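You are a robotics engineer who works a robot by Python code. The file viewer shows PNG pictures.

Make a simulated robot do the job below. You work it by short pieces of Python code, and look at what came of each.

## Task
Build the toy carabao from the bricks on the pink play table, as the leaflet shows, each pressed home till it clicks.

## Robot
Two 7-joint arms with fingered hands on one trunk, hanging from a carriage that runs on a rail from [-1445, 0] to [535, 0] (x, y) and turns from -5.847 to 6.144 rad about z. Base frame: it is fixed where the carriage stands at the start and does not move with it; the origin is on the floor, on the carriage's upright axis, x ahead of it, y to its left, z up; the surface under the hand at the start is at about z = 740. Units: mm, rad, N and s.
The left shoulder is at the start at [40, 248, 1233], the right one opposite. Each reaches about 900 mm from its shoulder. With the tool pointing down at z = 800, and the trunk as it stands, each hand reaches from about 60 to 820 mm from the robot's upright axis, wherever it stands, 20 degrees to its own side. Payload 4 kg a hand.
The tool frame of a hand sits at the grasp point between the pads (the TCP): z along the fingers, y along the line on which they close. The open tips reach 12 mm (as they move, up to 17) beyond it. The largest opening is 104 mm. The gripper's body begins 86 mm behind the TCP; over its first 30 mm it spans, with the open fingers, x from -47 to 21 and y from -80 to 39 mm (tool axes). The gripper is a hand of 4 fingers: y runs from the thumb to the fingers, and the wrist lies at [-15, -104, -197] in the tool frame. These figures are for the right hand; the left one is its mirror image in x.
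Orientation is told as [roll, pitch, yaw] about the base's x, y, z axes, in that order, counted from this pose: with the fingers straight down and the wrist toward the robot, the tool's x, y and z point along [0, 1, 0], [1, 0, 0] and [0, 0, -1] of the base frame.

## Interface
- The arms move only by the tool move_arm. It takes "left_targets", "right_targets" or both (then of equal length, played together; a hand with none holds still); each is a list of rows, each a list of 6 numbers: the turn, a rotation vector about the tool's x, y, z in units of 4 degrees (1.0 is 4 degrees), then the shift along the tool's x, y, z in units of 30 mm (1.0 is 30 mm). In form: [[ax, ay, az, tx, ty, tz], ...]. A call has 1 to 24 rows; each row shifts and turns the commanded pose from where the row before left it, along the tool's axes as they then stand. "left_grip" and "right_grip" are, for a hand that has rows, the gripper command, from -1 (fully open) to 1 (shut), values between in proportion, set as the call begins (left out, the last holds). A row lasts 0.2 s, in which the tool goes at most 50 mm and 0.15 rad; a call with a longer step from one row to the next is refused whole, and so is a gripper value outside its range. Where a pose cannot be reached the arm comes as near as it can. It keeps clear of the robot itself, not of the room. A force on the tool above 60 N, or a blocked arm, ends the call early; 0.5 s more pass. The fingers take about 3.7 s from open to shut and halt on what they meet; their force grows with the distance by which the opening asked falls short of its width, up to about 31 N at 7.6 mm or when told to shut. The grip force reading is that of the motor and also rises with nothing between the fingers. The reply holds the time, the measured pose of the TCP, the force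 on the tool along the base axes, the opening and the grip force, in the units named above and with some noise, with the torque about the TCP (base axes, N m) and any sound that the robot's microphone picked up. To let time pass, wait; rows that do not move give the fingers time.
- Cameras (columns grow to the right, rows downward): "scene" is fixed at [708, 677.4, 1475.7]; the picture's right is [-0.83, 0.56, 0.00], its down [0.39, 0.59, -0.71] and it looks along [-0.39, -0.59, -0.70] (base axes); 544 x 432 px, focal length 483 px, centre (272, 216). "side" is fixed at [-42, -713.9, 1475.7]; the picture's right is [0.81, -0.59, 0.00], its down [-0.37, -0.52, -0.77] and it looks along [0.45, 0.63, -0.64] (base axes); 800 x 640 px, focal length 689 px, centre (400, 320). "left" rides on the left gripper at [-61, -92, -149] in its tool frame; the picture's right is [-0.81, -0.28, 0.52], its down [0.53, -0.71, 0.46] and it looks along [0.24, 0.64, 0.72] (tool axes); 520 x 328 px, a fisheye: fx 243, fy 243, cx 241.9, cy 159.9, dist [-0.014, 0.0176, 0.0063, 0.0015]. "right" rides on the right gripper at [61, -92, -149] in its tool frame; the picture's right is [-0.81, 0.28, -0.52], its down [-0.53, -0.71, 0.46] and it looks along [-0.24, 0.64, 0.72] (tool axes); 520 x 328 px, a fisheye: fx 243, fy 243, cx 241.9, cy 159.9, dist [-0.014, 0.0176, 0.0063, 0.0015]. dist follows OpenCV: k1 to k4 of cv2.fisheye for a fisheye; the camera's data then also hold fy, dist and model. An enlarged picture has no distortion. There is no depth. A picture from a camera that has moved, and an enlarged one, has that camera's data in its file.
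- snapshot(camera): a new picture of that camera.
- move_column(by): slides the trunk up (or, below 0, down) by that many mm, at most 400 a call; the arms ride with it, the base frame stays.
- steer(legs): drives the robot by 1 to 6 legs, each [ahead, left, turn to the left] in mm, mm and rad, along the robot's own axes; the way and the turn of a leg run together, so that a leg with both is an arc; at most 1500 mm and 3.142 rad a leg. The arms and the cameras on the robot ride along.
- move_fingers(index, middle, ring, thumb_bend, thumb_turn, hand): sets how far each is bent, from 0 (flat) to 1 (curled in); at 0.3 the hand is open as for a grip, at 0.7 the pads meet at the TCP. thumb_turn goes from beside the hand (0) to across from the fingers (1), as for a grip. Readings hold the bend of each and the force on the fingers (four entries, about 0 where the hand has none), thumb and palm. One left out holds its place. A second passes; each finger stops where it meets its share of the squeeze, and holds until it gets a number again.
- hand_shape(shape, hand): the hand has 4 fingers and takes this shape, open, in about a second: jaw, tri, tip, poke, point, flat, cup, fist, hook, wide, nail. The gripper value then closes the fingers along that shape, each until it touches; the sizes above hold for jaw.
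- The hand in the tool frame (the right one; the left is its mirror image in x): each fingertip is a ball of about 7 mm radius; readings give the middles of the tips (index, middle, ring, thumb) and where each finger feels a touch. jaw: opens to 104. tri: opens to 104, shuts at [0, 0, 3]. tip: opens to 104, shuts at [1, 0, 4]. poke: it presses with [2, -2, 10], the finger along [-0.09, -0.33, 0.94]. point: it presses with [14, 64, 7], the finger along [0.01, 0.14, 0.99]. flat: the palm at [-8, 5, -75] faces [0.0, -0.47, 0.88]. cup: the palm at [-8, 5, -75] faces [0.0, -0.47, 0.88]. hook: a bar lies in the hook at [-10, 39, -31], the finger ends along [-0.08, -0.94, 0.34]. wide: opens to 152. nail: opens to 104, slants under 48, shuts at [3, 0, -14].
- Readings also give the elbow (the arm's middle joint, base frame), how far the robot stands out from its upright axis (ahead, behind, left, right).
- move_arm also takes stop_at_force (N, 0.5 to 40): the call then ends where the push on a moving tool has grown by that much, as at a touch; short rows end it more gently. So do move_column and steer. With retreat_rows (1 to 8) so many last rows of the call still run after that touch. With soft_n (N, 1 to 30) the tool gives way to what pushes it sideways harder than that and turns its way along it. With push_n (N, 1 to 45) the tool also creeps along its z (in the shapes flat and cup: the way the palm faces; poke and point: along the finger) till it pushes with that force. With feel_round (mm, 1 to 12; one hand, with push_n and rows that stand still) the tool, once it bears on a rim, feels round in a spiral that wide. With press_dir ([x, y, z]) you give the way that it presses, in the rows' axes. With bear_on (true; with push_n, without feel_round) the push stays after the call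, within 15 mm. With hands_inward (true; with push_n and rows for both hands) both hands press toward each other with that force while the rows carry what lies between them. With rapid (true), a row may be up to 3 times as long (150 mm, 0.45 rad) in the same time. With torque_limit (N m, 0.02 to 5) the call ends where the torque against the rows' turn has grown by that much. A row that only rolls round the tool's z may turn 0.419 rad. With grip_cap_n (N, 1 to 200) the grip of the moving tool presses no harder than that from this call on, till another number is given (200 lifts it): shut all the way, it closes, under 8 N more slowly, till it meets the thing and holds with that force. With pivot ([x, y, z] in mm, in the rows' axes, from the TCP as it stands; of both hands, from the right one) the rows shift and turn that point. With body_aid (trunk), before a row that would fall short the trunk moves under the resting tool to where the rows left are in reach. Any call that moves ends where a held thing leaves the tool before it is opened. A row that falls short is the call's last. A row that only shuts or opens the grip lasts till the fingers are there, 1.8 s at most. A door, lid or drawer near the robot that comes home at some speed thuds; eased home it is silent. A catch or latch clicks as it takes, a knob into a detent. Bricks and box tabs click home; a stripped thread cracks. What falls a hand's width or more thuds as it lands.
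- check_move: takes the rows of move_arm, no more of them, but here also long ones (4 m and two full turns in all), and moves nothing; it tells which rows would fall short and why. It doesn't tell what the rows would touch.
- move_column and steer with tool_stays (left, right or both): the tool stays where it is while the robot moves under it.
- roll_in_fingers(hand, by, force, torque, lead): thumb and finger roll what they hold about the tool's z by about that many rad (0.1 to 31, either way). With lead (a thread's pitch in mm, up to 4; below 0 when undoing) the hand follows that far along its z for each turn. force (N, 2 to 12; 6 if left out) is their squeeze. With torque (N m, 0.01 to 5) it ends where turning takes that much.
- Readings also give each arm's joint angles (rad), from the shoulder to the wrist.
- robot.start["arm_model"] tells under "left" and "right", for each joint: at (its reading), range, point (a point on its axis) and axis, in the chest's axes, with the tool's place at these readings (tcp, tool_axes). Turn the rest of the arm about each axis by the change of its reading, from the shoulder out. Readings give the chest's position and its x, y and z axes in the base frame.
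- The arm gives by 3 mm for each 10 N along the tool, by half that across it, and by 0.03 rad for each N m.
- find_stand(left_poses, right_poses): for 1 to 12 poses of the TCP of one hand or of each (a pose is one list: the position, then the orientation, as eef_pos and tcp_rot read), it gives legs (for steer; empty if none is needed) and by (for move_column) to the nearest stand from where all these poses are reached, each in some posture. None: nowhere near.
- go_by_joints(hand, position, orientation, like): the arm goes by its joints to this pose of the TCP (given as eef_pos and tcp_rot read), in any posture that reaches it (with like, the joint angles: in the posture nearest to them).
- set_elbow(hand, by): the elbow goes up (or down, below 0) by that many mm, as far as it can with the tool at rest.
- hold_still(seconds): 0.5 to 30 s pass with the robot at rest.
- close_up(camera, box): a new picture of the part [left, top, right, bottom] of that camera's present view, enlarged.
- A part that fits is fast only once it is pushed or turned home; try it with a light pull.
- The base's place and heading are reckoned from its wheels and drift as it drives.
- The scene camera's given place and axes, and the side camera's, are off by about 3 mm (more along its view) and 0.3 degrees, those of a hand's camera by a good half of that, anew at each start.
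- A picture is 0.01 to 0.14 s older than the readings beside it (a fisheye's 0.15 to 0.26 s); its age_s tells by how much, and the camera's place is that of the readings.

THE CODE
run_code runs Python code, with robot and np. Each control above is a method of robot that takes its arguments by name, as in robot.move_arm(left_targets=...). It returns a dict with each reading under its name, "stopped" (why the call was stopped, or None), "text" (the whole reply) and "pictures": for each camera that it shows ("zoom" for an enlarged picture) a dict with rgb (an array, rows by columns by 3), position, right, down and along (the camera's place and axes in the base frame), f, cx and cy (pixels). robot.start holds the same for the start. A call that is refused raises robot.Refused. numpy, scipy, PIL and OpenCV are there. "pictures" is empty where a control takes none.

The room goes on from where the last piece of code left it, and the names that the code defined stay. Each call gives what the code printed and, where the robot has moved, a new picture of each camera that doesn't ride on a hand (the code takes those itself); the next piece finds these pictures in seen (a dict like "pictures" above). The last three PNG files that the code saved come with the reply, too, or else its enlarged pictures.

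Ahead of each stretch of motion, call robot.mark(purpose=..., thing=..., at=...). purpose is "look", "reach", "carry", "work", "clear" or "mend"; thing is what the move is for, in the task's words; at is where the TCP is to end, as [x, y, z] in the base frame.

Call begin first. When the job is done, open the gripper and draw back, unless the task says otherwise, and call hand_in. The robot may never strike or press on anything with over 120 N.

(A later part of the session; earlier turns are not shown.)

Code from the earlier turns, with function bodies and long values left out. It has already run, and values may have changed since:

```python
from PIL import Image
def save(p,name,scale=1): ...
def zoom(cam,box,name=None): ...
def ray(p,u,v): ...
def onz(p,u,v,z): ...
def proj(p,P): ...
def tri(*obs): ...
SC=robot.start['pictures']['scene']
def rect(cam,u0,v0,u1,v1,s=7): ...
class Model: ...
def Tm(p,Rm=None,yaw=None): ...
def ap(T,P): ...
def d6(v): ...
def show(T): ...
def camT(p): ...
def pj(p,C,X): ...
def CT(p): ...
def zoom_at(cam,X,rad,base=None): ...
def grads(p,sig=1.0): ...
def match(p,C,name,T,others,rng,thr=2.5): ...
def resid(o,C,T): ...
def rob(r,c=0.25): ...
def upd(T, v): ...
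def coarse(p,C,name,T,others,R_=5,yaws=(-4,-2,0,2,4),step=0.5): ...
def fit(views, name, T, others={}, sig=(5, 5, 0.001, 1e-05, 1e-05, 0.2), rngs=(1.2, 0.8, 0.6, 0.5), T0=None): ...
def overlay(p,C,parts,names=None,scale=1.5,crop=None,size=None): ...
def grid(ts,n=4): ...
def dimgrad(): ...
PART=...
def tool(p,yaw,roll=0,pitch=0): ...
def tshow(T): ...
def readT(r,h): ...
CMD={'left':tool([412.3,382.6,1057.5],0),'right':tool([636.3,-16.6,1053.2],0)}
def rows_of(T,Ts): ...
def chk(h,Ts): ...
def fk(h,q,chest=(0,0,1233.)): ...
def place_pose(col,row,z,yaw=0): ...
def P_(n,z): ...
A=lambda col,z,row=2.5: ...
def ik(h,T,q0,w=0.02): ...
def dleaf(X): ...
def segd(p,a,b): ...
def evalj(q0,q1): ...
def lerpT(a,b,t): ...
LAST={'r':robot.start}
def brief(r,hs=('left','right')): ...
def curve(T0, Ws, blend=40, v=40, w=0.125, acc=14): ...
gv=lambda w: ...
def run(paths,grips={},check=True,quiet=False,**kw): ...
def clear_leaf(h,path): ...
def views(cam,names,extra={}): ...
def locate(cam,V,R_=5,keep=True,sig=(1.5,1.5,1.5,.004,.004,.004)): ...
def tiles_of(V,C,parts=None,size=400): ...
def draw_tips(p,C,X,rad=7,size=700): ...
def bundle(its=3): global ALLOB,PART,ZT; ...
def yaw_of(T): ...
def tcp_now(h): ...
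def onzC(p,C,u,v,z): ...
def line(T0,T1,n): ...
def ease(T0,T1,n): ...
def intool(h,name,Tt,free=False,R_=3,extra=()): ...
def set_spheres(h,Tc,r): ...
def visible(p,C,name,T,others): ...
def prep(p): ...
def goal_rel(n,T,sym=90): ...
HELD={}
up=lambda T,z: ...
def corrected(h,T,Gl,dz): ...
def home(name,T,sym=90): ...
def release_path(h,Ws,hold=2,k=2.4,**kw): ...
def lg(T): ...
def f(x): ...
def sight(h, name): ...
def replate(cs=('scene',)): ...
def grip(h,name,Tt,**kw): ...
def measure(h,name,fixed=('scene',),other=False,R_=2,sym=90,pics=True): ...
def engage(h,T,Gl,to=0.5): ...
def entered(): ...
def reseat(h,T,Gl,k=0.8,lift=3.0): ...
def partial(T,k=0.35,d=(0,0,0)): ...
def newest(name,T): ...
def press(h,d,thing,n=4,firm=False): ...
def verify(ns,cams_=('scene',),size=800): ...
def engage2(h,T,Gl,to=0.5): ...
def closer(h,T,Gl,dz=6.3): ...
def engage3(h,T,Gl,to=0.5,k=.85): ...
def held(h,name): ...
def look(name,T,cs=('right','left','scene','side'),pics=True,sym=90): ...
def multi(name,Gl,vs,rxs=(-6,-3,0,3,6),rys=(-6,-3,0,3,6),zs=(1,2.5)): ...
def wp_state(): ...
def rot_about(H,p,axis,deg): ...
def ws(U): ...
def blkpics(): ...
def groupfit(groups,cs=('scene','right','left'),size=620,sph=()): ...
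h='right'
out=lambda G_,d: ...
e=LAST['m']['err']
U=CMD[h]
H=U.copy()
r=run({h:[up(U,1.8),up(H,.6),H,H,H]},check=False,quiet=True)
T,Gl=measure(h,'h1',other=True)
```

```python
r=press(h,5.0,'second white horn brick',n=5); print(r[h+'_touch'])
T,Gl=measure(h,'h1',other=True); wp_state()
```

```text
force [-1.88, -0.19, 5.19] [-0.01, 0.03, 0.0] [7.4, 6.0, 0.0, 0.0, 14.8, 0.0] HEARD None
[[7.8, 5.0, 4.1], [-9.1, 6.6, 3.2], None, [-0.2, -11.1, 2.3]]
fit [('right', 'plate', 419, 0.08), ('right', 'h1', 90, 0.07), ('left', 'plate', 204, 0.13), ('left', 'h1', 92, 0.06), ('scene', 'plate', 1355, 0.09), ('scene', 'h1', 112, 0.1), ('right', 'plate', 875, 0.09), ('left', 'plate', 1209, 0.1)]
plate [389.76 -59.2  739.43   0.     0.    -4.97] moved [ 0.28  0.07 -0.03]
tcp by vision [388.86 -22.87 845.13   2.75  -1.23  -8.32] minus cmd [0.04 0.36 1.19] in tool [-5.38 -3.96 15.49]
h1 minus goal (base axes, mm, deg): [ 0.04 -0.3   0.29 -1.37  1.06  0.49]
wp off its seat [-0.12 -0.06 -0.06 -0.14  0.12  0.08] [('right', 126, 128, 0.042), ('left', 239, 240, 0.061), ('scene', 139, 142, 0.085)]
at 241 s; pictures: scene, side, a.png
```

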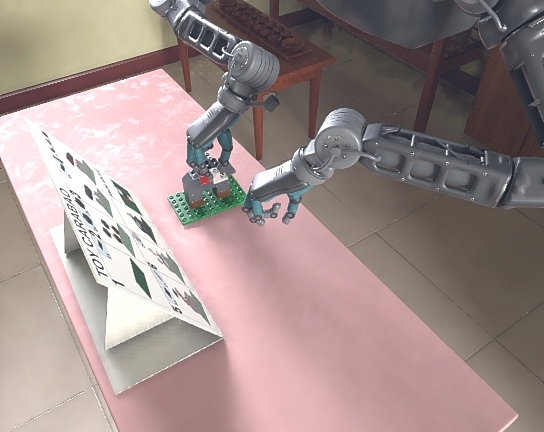

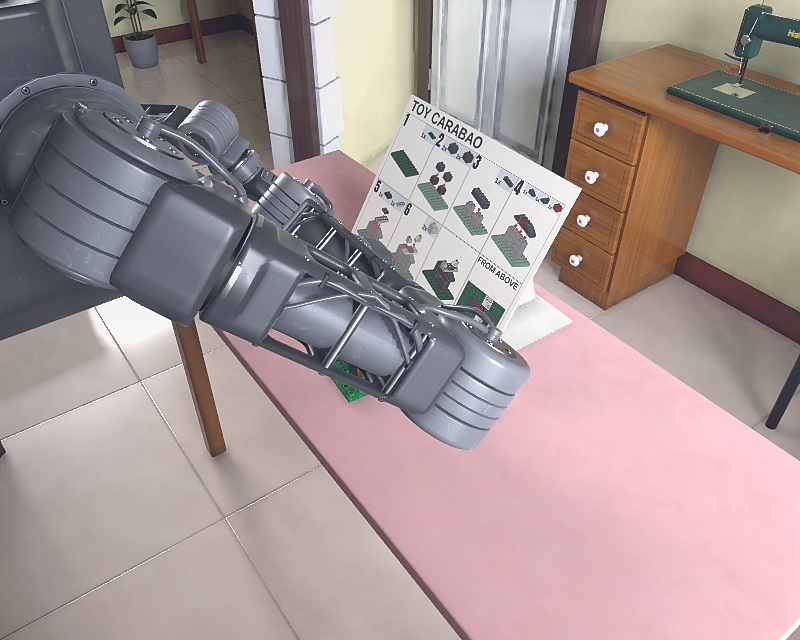

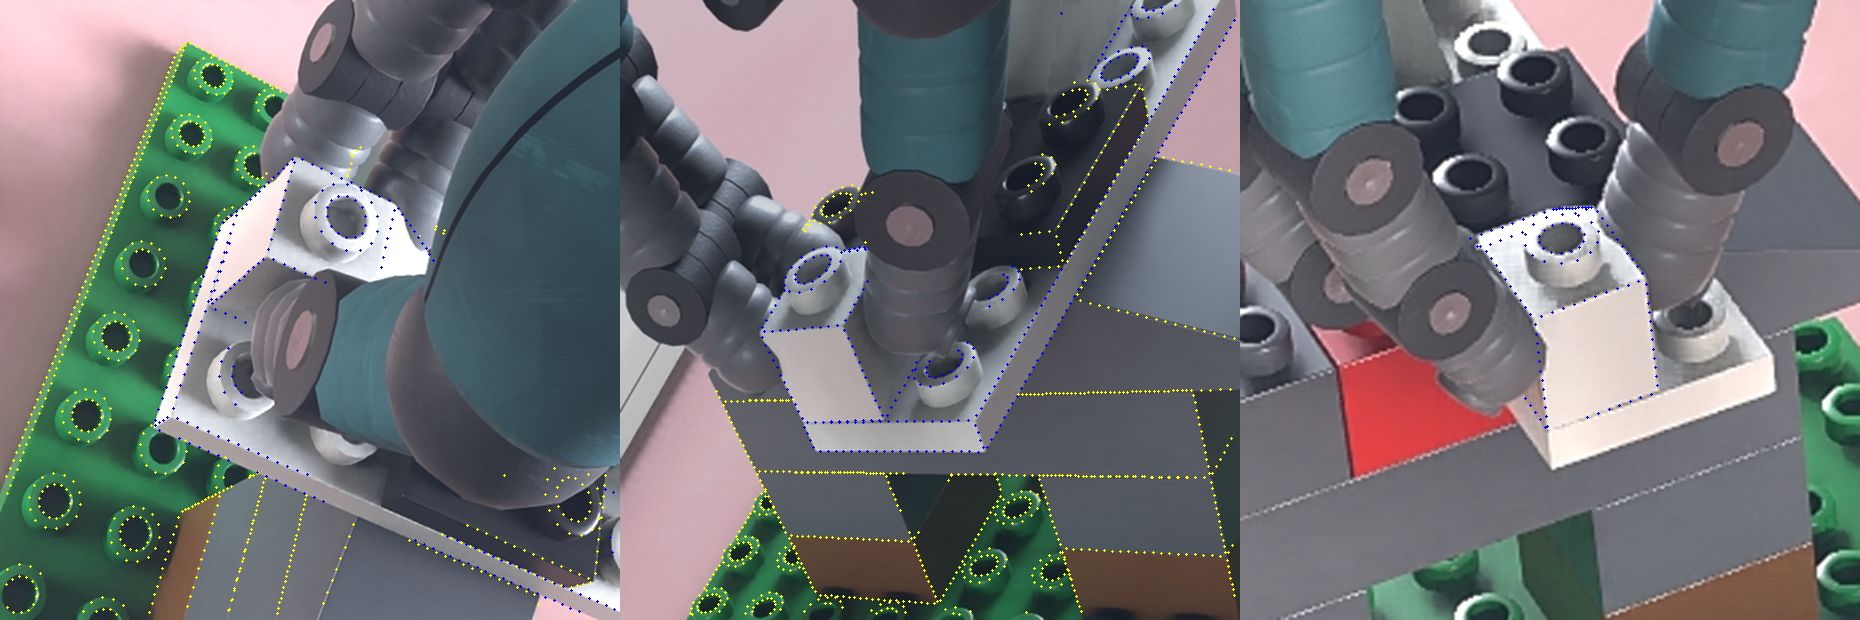

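```python
H=CMD[h]; piv=ap(H@HELD[h],[-14,0,3]); ax_=PART['plate'][:3,0]
H2=rot_about(H,piv,ax_,2.6); H2[:3,3]+=-0.35*ax_; print(tshow(H),tshow(H2))
robot.mark(purpose='work',thing='second white horn brick',at=H2[:3,3].tolist())
r=run({h:line(H,H2,3)+[H2]*2},check=False,quiet=True); print('force',r.get(h+'_mean force'),r[h+'_wrist_torque'],r[h+'_finger forces'],r[h+'_touch'],'HEARD',r.get('heard'))
T,Gl=measure(h,'h1',other=True); wp_state()
```

```text
[388.82 -23.23 843.94   2.68  -0.97  -8.5 ] [388.42 -23.78 843.49   5.28  -0.81  -8.54]
force [0.47, 0.7, 2.57] [-0.03, -0.01, -0.04] [7.4, 6.3, 0.0, 0.0, 13.6, 0.1] [[7.5, 5.0, 4.2], [-9.4, 5.5, 2.4], None, [0.2, -9.8, 3.1]] HEARD click
fit [('right', 'plate', 423, 0.07), ('right', 'h1', 84, 0.07), ('left', 'plate', 175, 0.06), ('left', 'h1', 87, 0.07), ('scene', 'plate', 1359, 0.09), ('scene', 'h1', 104, 0.09), ('right', 'plate', 806, 0.09), ('left', 'plate', 1206, 0.1)]
plate [389.74 -59.2  739.43   0.     0.    -4.98] moved [-0.02  0.   -0.01]
tcp by vision [388.59 -23.3  844.89   5.57  -0.86  -8.56] minus cmd [0.17 0.48 1.4 ] in tool [-5.58 -3.66 15.46]
h1 minus goal (base axes, mm, deg): [ 0.06 -0.17 -0.12 -0.36  0.5   0.61]
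wp off its seat [-0.07 -0.02 -0.1   0.21  0.29  0.04] [('right', 133, 138, 0.036), ('left', 243, 246, 0.102), ('scene', 152, 156, 0.086)]
at 242 s; pictures: scene, side, a.png
```

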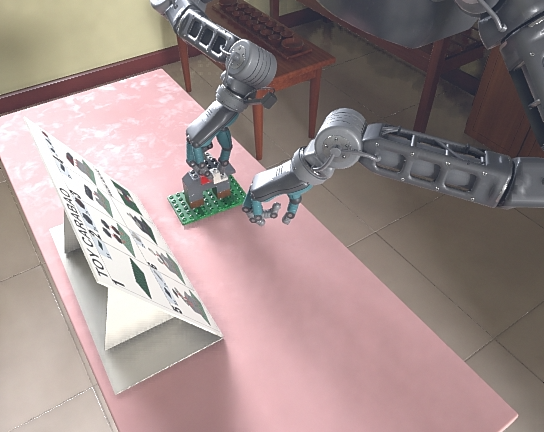

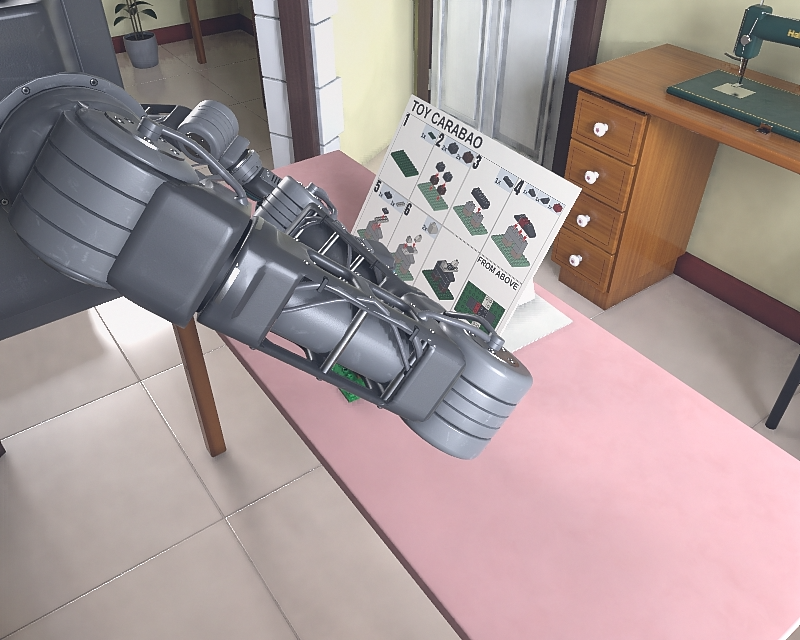

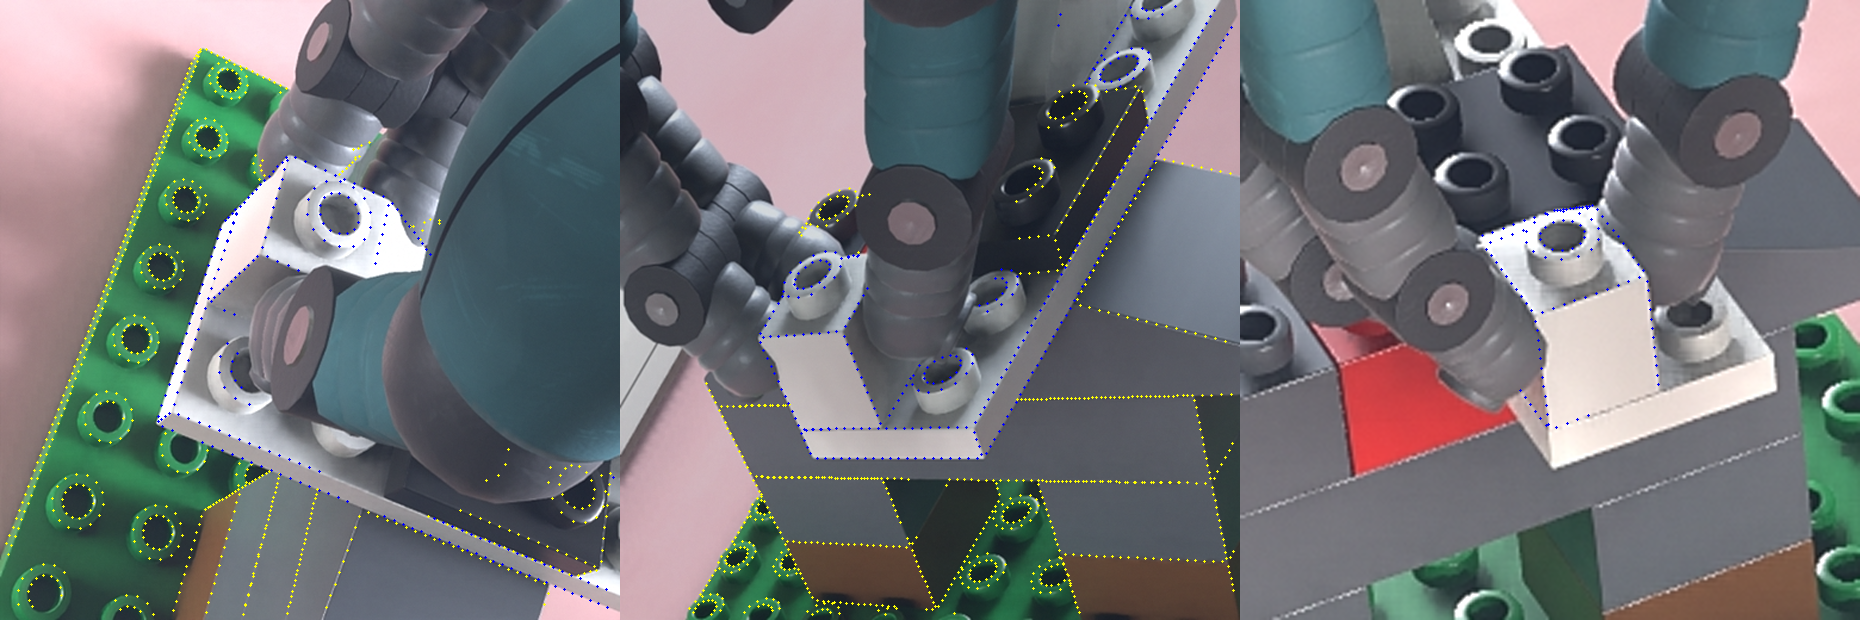

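```python
home('h1',T); U=CMD[h]
WR=tool([340,-285,890],35); WL=tool([335,185,890],-40)
paR=[up(U,1.1),up(U,1.3),up(U,2.0)]+curve(up(U,2.0),[up(U,52),WR],blend=18,v=36,acc=12)+[WR]*2
paL=[CMD['left']]*3+ease(CMD['left'],WL,8)
robot.mark(purpose='clear',thing='toy carabao',at=WR[:3,3].tolist())
r=run({'right':paR,'left':paL},{'right':-1.0,'left':-1.0},quiet=True); print(len(paR),r.get('heard'),r['right_finger_gap'],r['left_finger_gap'])
replate(); groupfit([['wp','blk','h2','h1']]); groupfit([['head'],['wp'],['blk'],['h2'],['h1'],['red'],['rump'],['body']])
```

```text
17 None 96.3 101.3
plate [389.07 -59.7  739.43   0.     0.    -4.81] [('scene', 1427, 1471, 0.09)]
['wp', 'blk', 'h2', 'h1'] off (mm, deg; base axes) [ 0.05 -0.09 -0.02 -0.31  0.19  0.05] [('scene', 274, 0.09), ('scene', 280, 0.09), ('right', 272, 0.09), ('right', 269, 0.14), ('left', 277, 0.09), ('left', 279, 0.07)]
['head'] off (mm, deg; base axes) [ 0.2   0.16 -0.01  0.05  0.55  0.12] [('scene', 75, 0.09), ('scene', 76, 0.09), ('right', 130, 0.18), ('right', 129, 0.14), ('left', 124, 0.08), ('left', 133, 0.13)]
['wp'] off (mm, deg; base axes) [ 0.15  0.01  0.   -0.34 -0.06  0.  ] [('scene', 280, 0.09), ('scene', 278, 0.09), ('right', 270, 0.09), ('right', 277, 0.07), ('left', 272, 0.09), ('left', 278, 0.07)]
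['blk'] off (mm, deg; base axes) [ 0.14  0.02  0.03 -0.11  0.14 -0.07] [('scene', 205, 0.1), ('scene', 204, 0.09), ('right', 199, 0.17), ('right', 196, 0.14), ('left', 184, 0.16), ('left', 193, 0.14)]
['h2'] off (mm, deg; base axes) [ 0.2   0.17  0.27 -0.01  0.68  0.03] [('scene', 65, 0.1), ('scene', 112, 0.09), ('right', 129, 0.09), ('right', 133, 0.07), ('left', 115, 0.09), ('left', 113, 0.07)]
['h1'] off (mm, deg; base axes) [ 0.13 -0.06 -0.06 -0.75  0.44  0.24] [('scene', 130, 0.1), ('scene', 131, 0.09), ('right', 100, 0.09), ('right', 98, 0.07), ('left', 124, 0.09), ('left', 121, 0.07)]
['red'] off (mm, deg; base axes) [ 0.09 -0.   -0.05  0.    0.03  0.35] [('scene', 119, 0.09), ('scene', 119, 0.09), ('right', 37, 0.09), ('right', 38, 0.08), ('left', 22, 0.18), ('left', 23, 0.15)]
['rump'] off (mm, deg; base axes) [ 0.31  0.16 -0.07  0.04 -0.35  0.27] [('scene', 206, 0.19), ('scene', 205, 0.17), ('right', 143, 0.1), ('right', 146, 0.07), ('left', 123, 0.1), ('left', 130, 0.08)]
['body'] off (mm, deg; base axes) [-0.    0.08  0.06  0.19  0.14 -0.05] [('scene', 163, 0.1), ('scene', 163, 0.09), ('right', 99, 0.11), ('right', 95, 0.09), ('left', 65, 0.1), ('left', 75, 0.16)]
at 249 s; pictures: scene, side, a.png
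```

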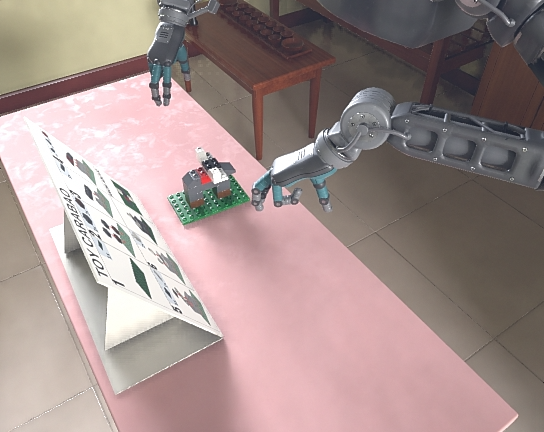

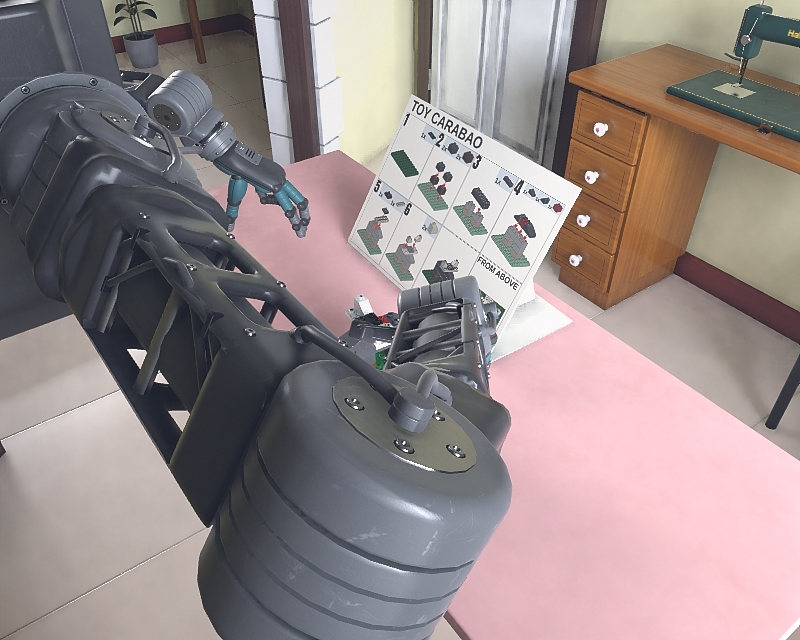

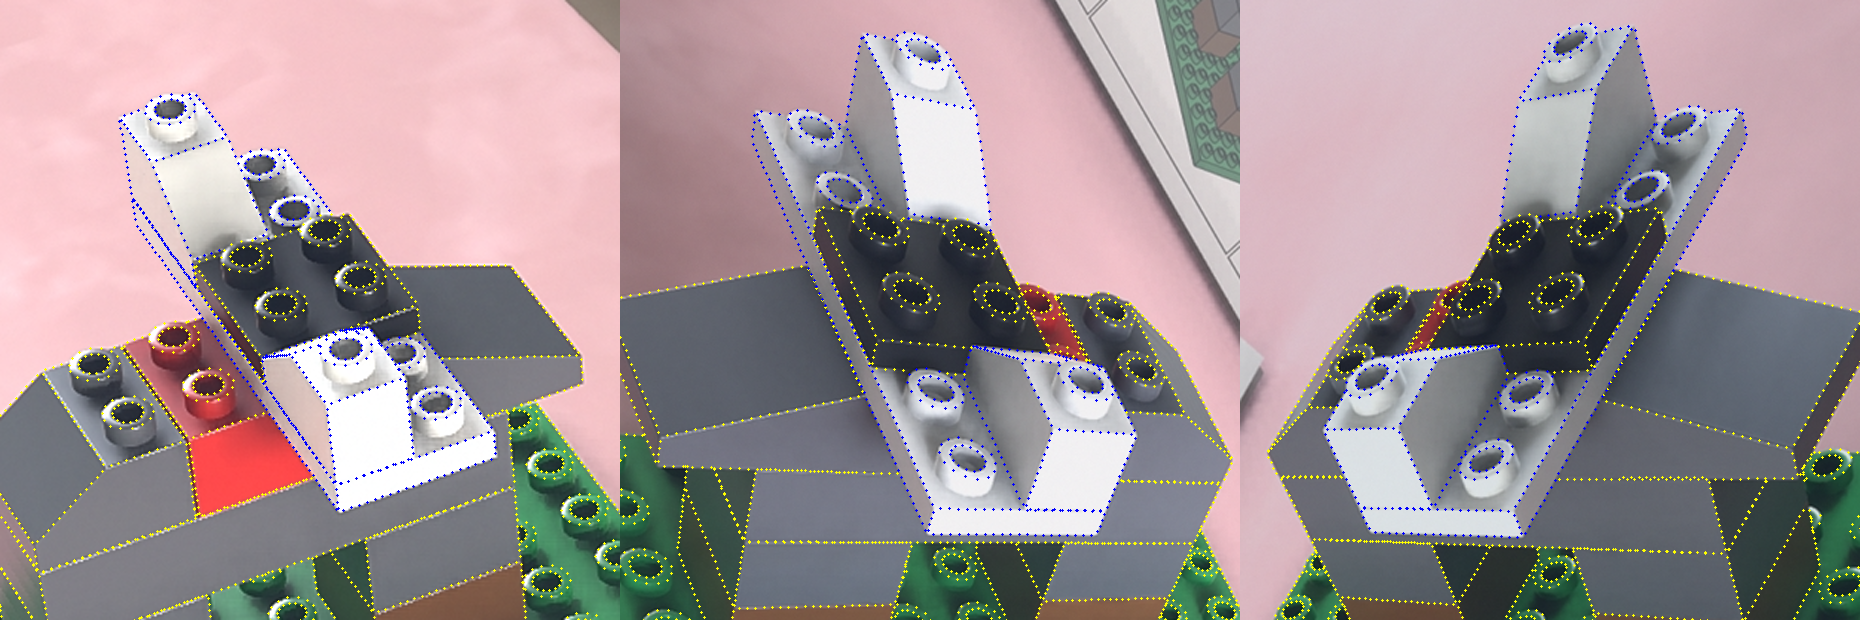

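```python
groupfit([['b1'],['b2'],['g1'],['g2']])
ims=[]
for c in ('scene','right','left'):
    X=PART['plate'][:3,3]+[0,0,50]; q=prep(zoom_at(c,X,105,{'scene':SC}.get(c))); ims.append(overlay(q,CT(q),{},size=620,crop=(X,105)))
save(np.hstack(ims),'fin.png')
ims=[]
for c in ('right','left'):
    ims.append(np.array(Image.fromarray(robot.snapshot(camera=c)['pictures'][c]['rgb']).resize((936,590),Image.LANCZOS)))
save(np.hstack(ims),'hands.png')
import glob; print([f for f in glob.glob('*.png') if 'zoom' not in f and not f[0].isdigit()])
```

```text
['b1'] off (mm, deg; base axes) [ 0.1   0.07  0.13  0.08 -0.53  0.16] [('scene', 104, 0.1), ('scene', 59, 0.09), ('right', 88, 0.11), ('right', 56, 0.09), ('left', 88, 0.11), ('left', 66, 0.09)]
['b2'] off (mm, deg; base axes) [ 0.04  0.18 -0.06  0.52 -0.11  0.12] [('scene', 80, 0.1), ('scene', 85, 0.1), ('right', 91, 0.1), ('right', 72, 0.09), ('left', 102, 0.1), ('left', 61, 0.08)]
['g1'] off (mm, deg; base axes) [ 0.05  0.12 -0.17  0.92 -0.4   0.32] [('scene', 75, 0.1), ('scene', 74, 0.1), ('right', 83, 0.1), ('right', 86, 0.08), ('left', 79, 0.09), ('left', 75, 0.08)]
['g2'] off (mm, deg; base axes) [-0.05  0.1   0.03  0.54 -0.06  0.06] [('scene', 113, 0.1), ('scene', 108, 0.09), ('right', 59, 0.11), ('right', 64, 0.09), ('left', 58, 0.05), ('left', 59, 0.09)]
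['r.png', 'a.png', 'g.png', 'c.png', 'fin.png', 'v.png', 'l.png', 'hands.png', 'b.png']
at 255 s; pictures: a.png, fin.png, hands.png
```

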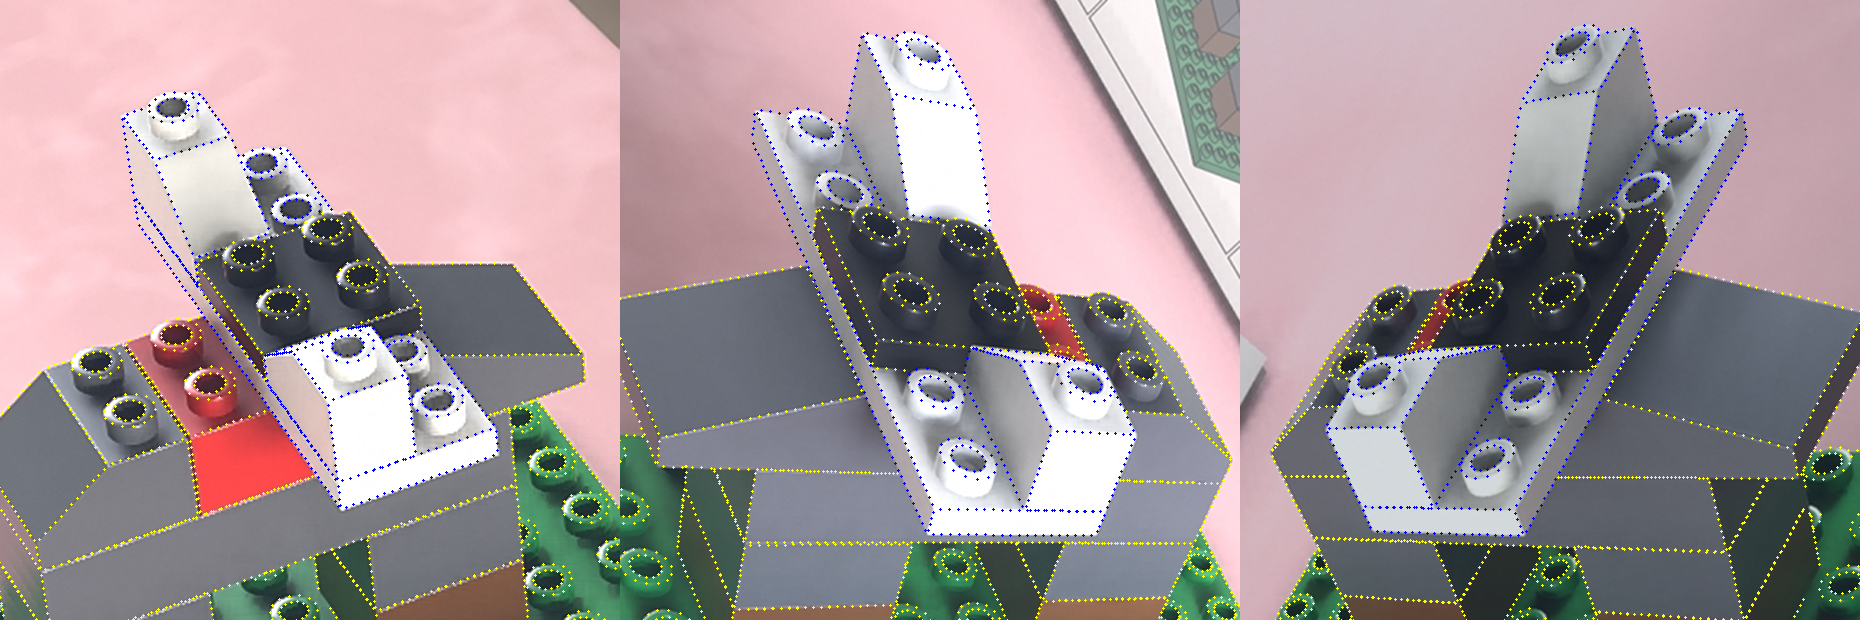

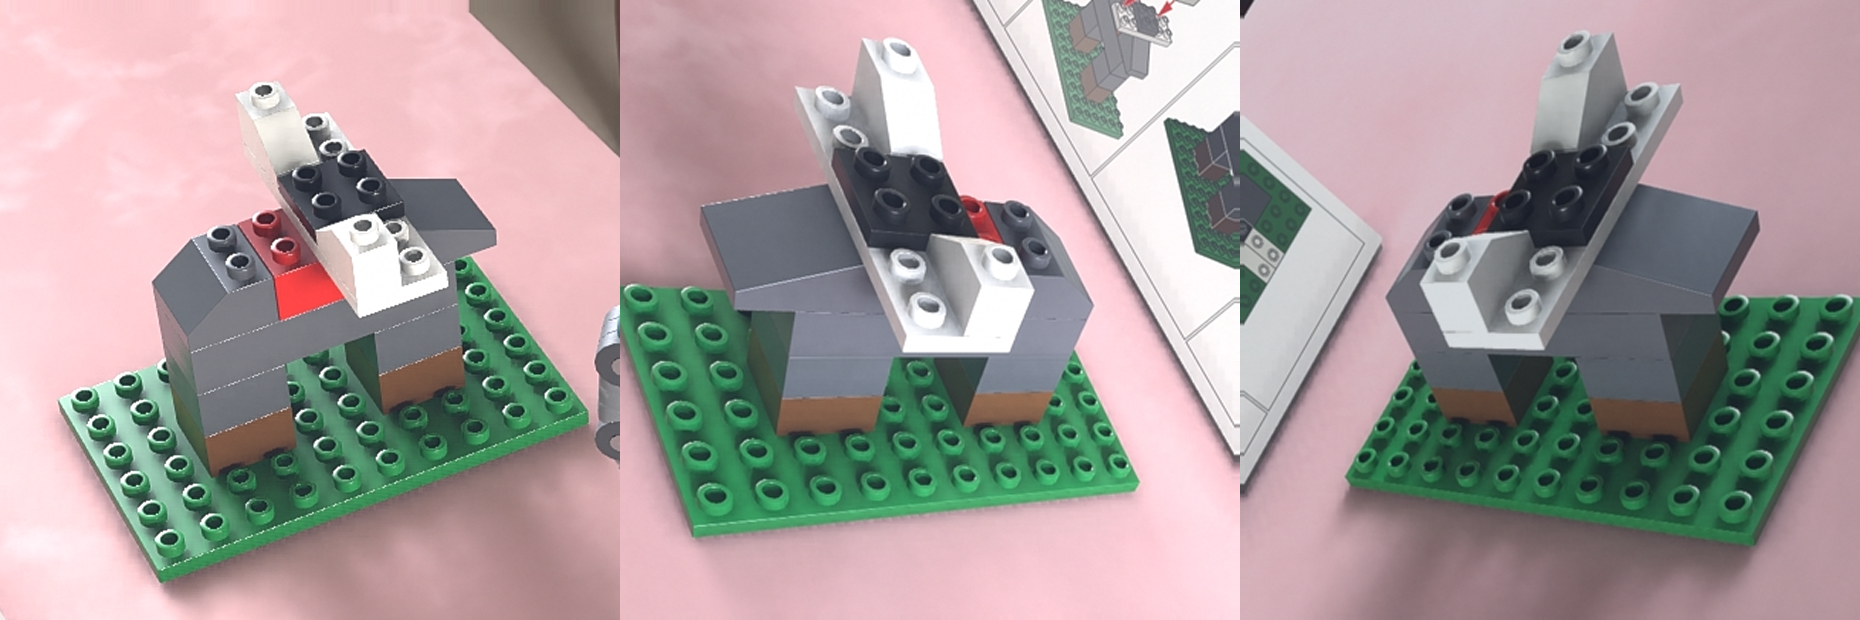

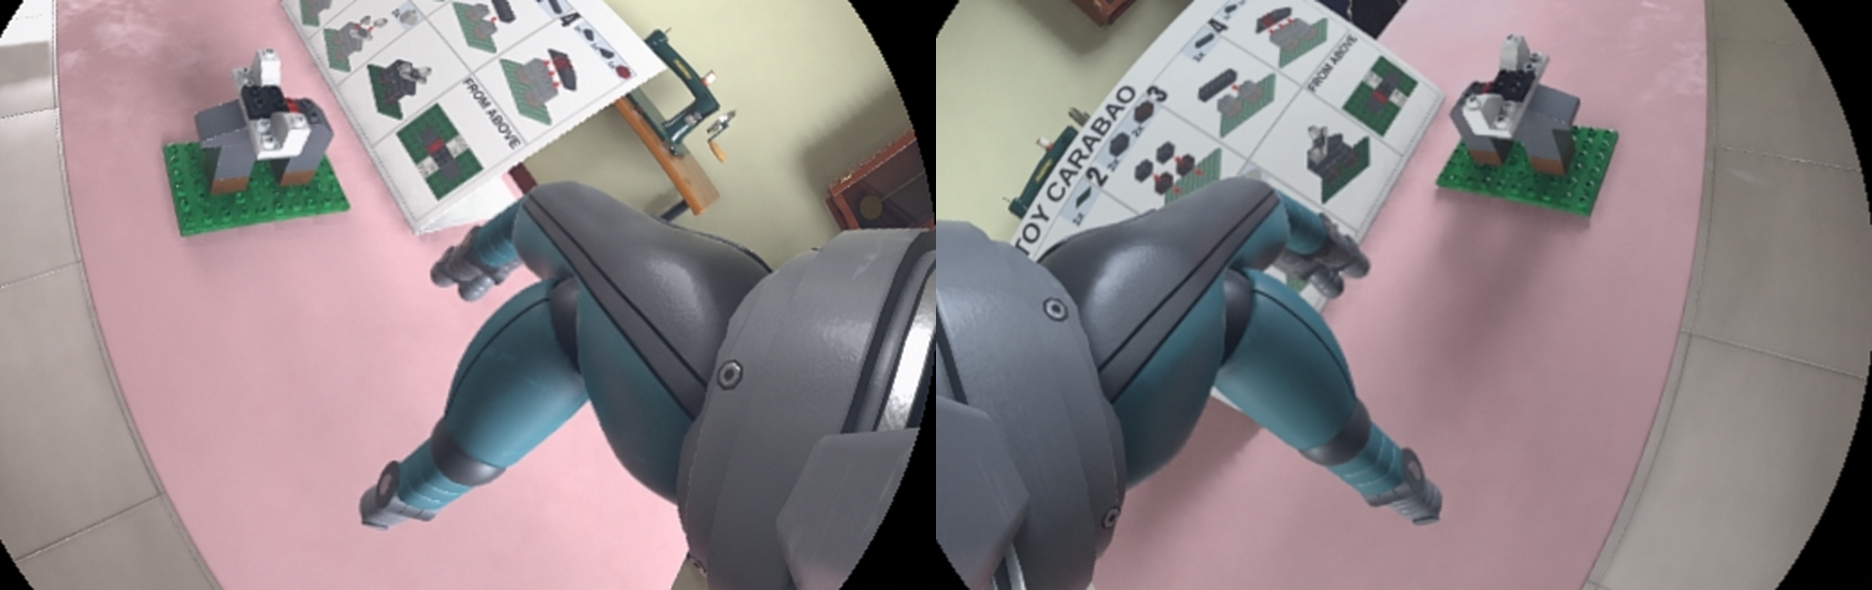

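```python
ims=[]
for box in ([196,22,248,74],[214,54,274,114]):
    p=zoom('right',box); ims.append(np.array(Image.fromarray(p['rgb']).resize((850,850),Image.LANCZOS).rotate(52,Image.BICUBIC)))
save(np.hstack(ims),'leaf.png')
```

```text
at 257 s; pictures: leaf.png
```

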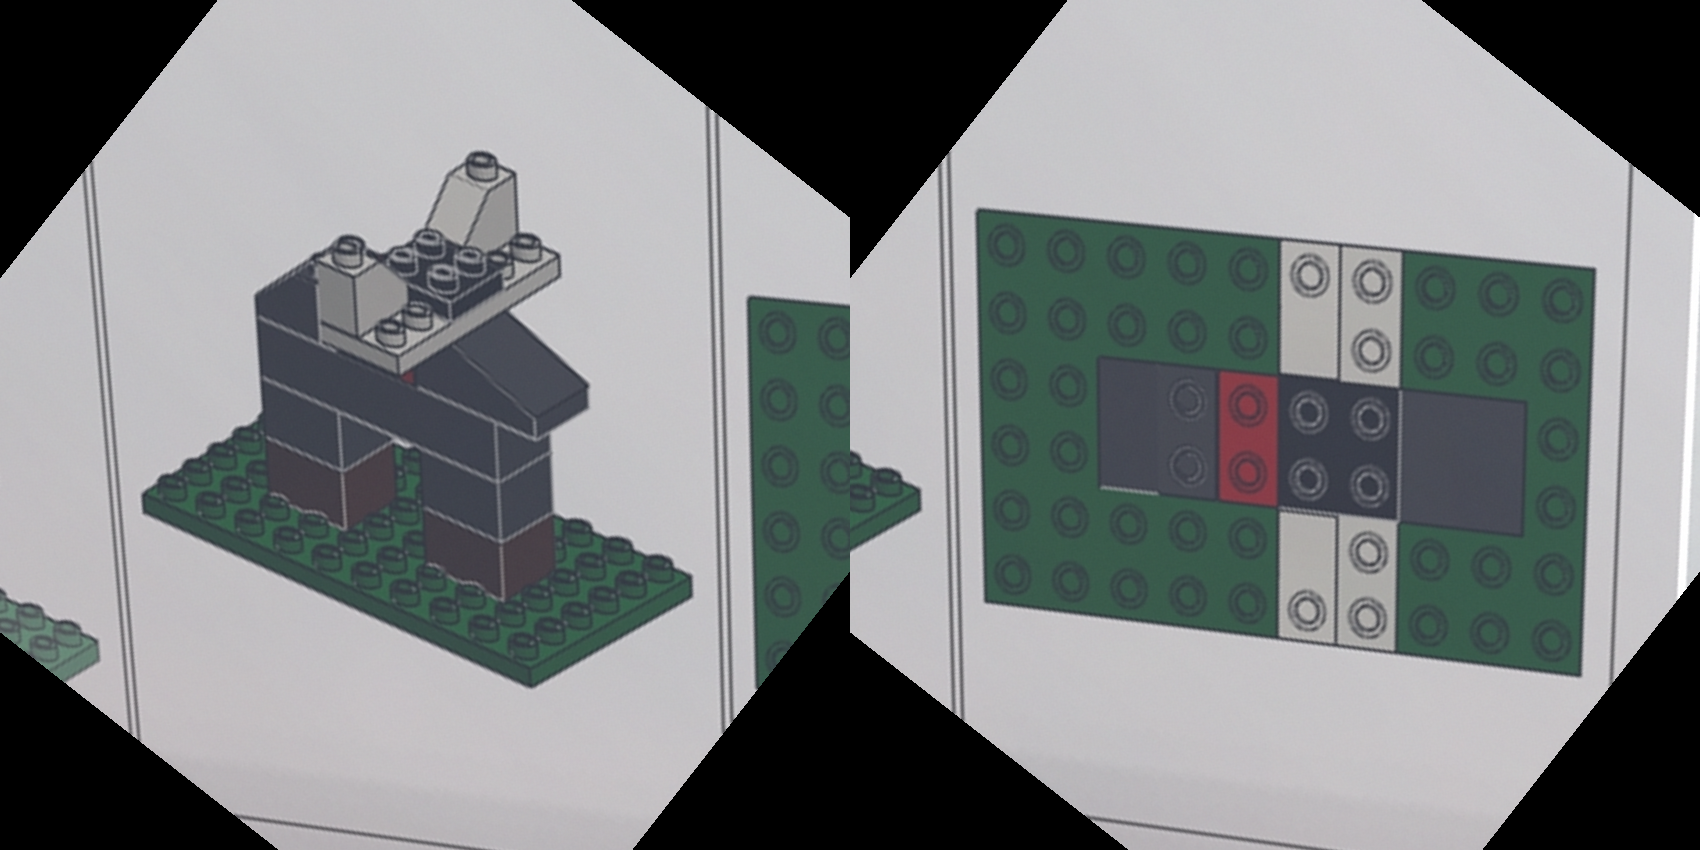

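Request:
hand_in()

```text
Handed in.
```

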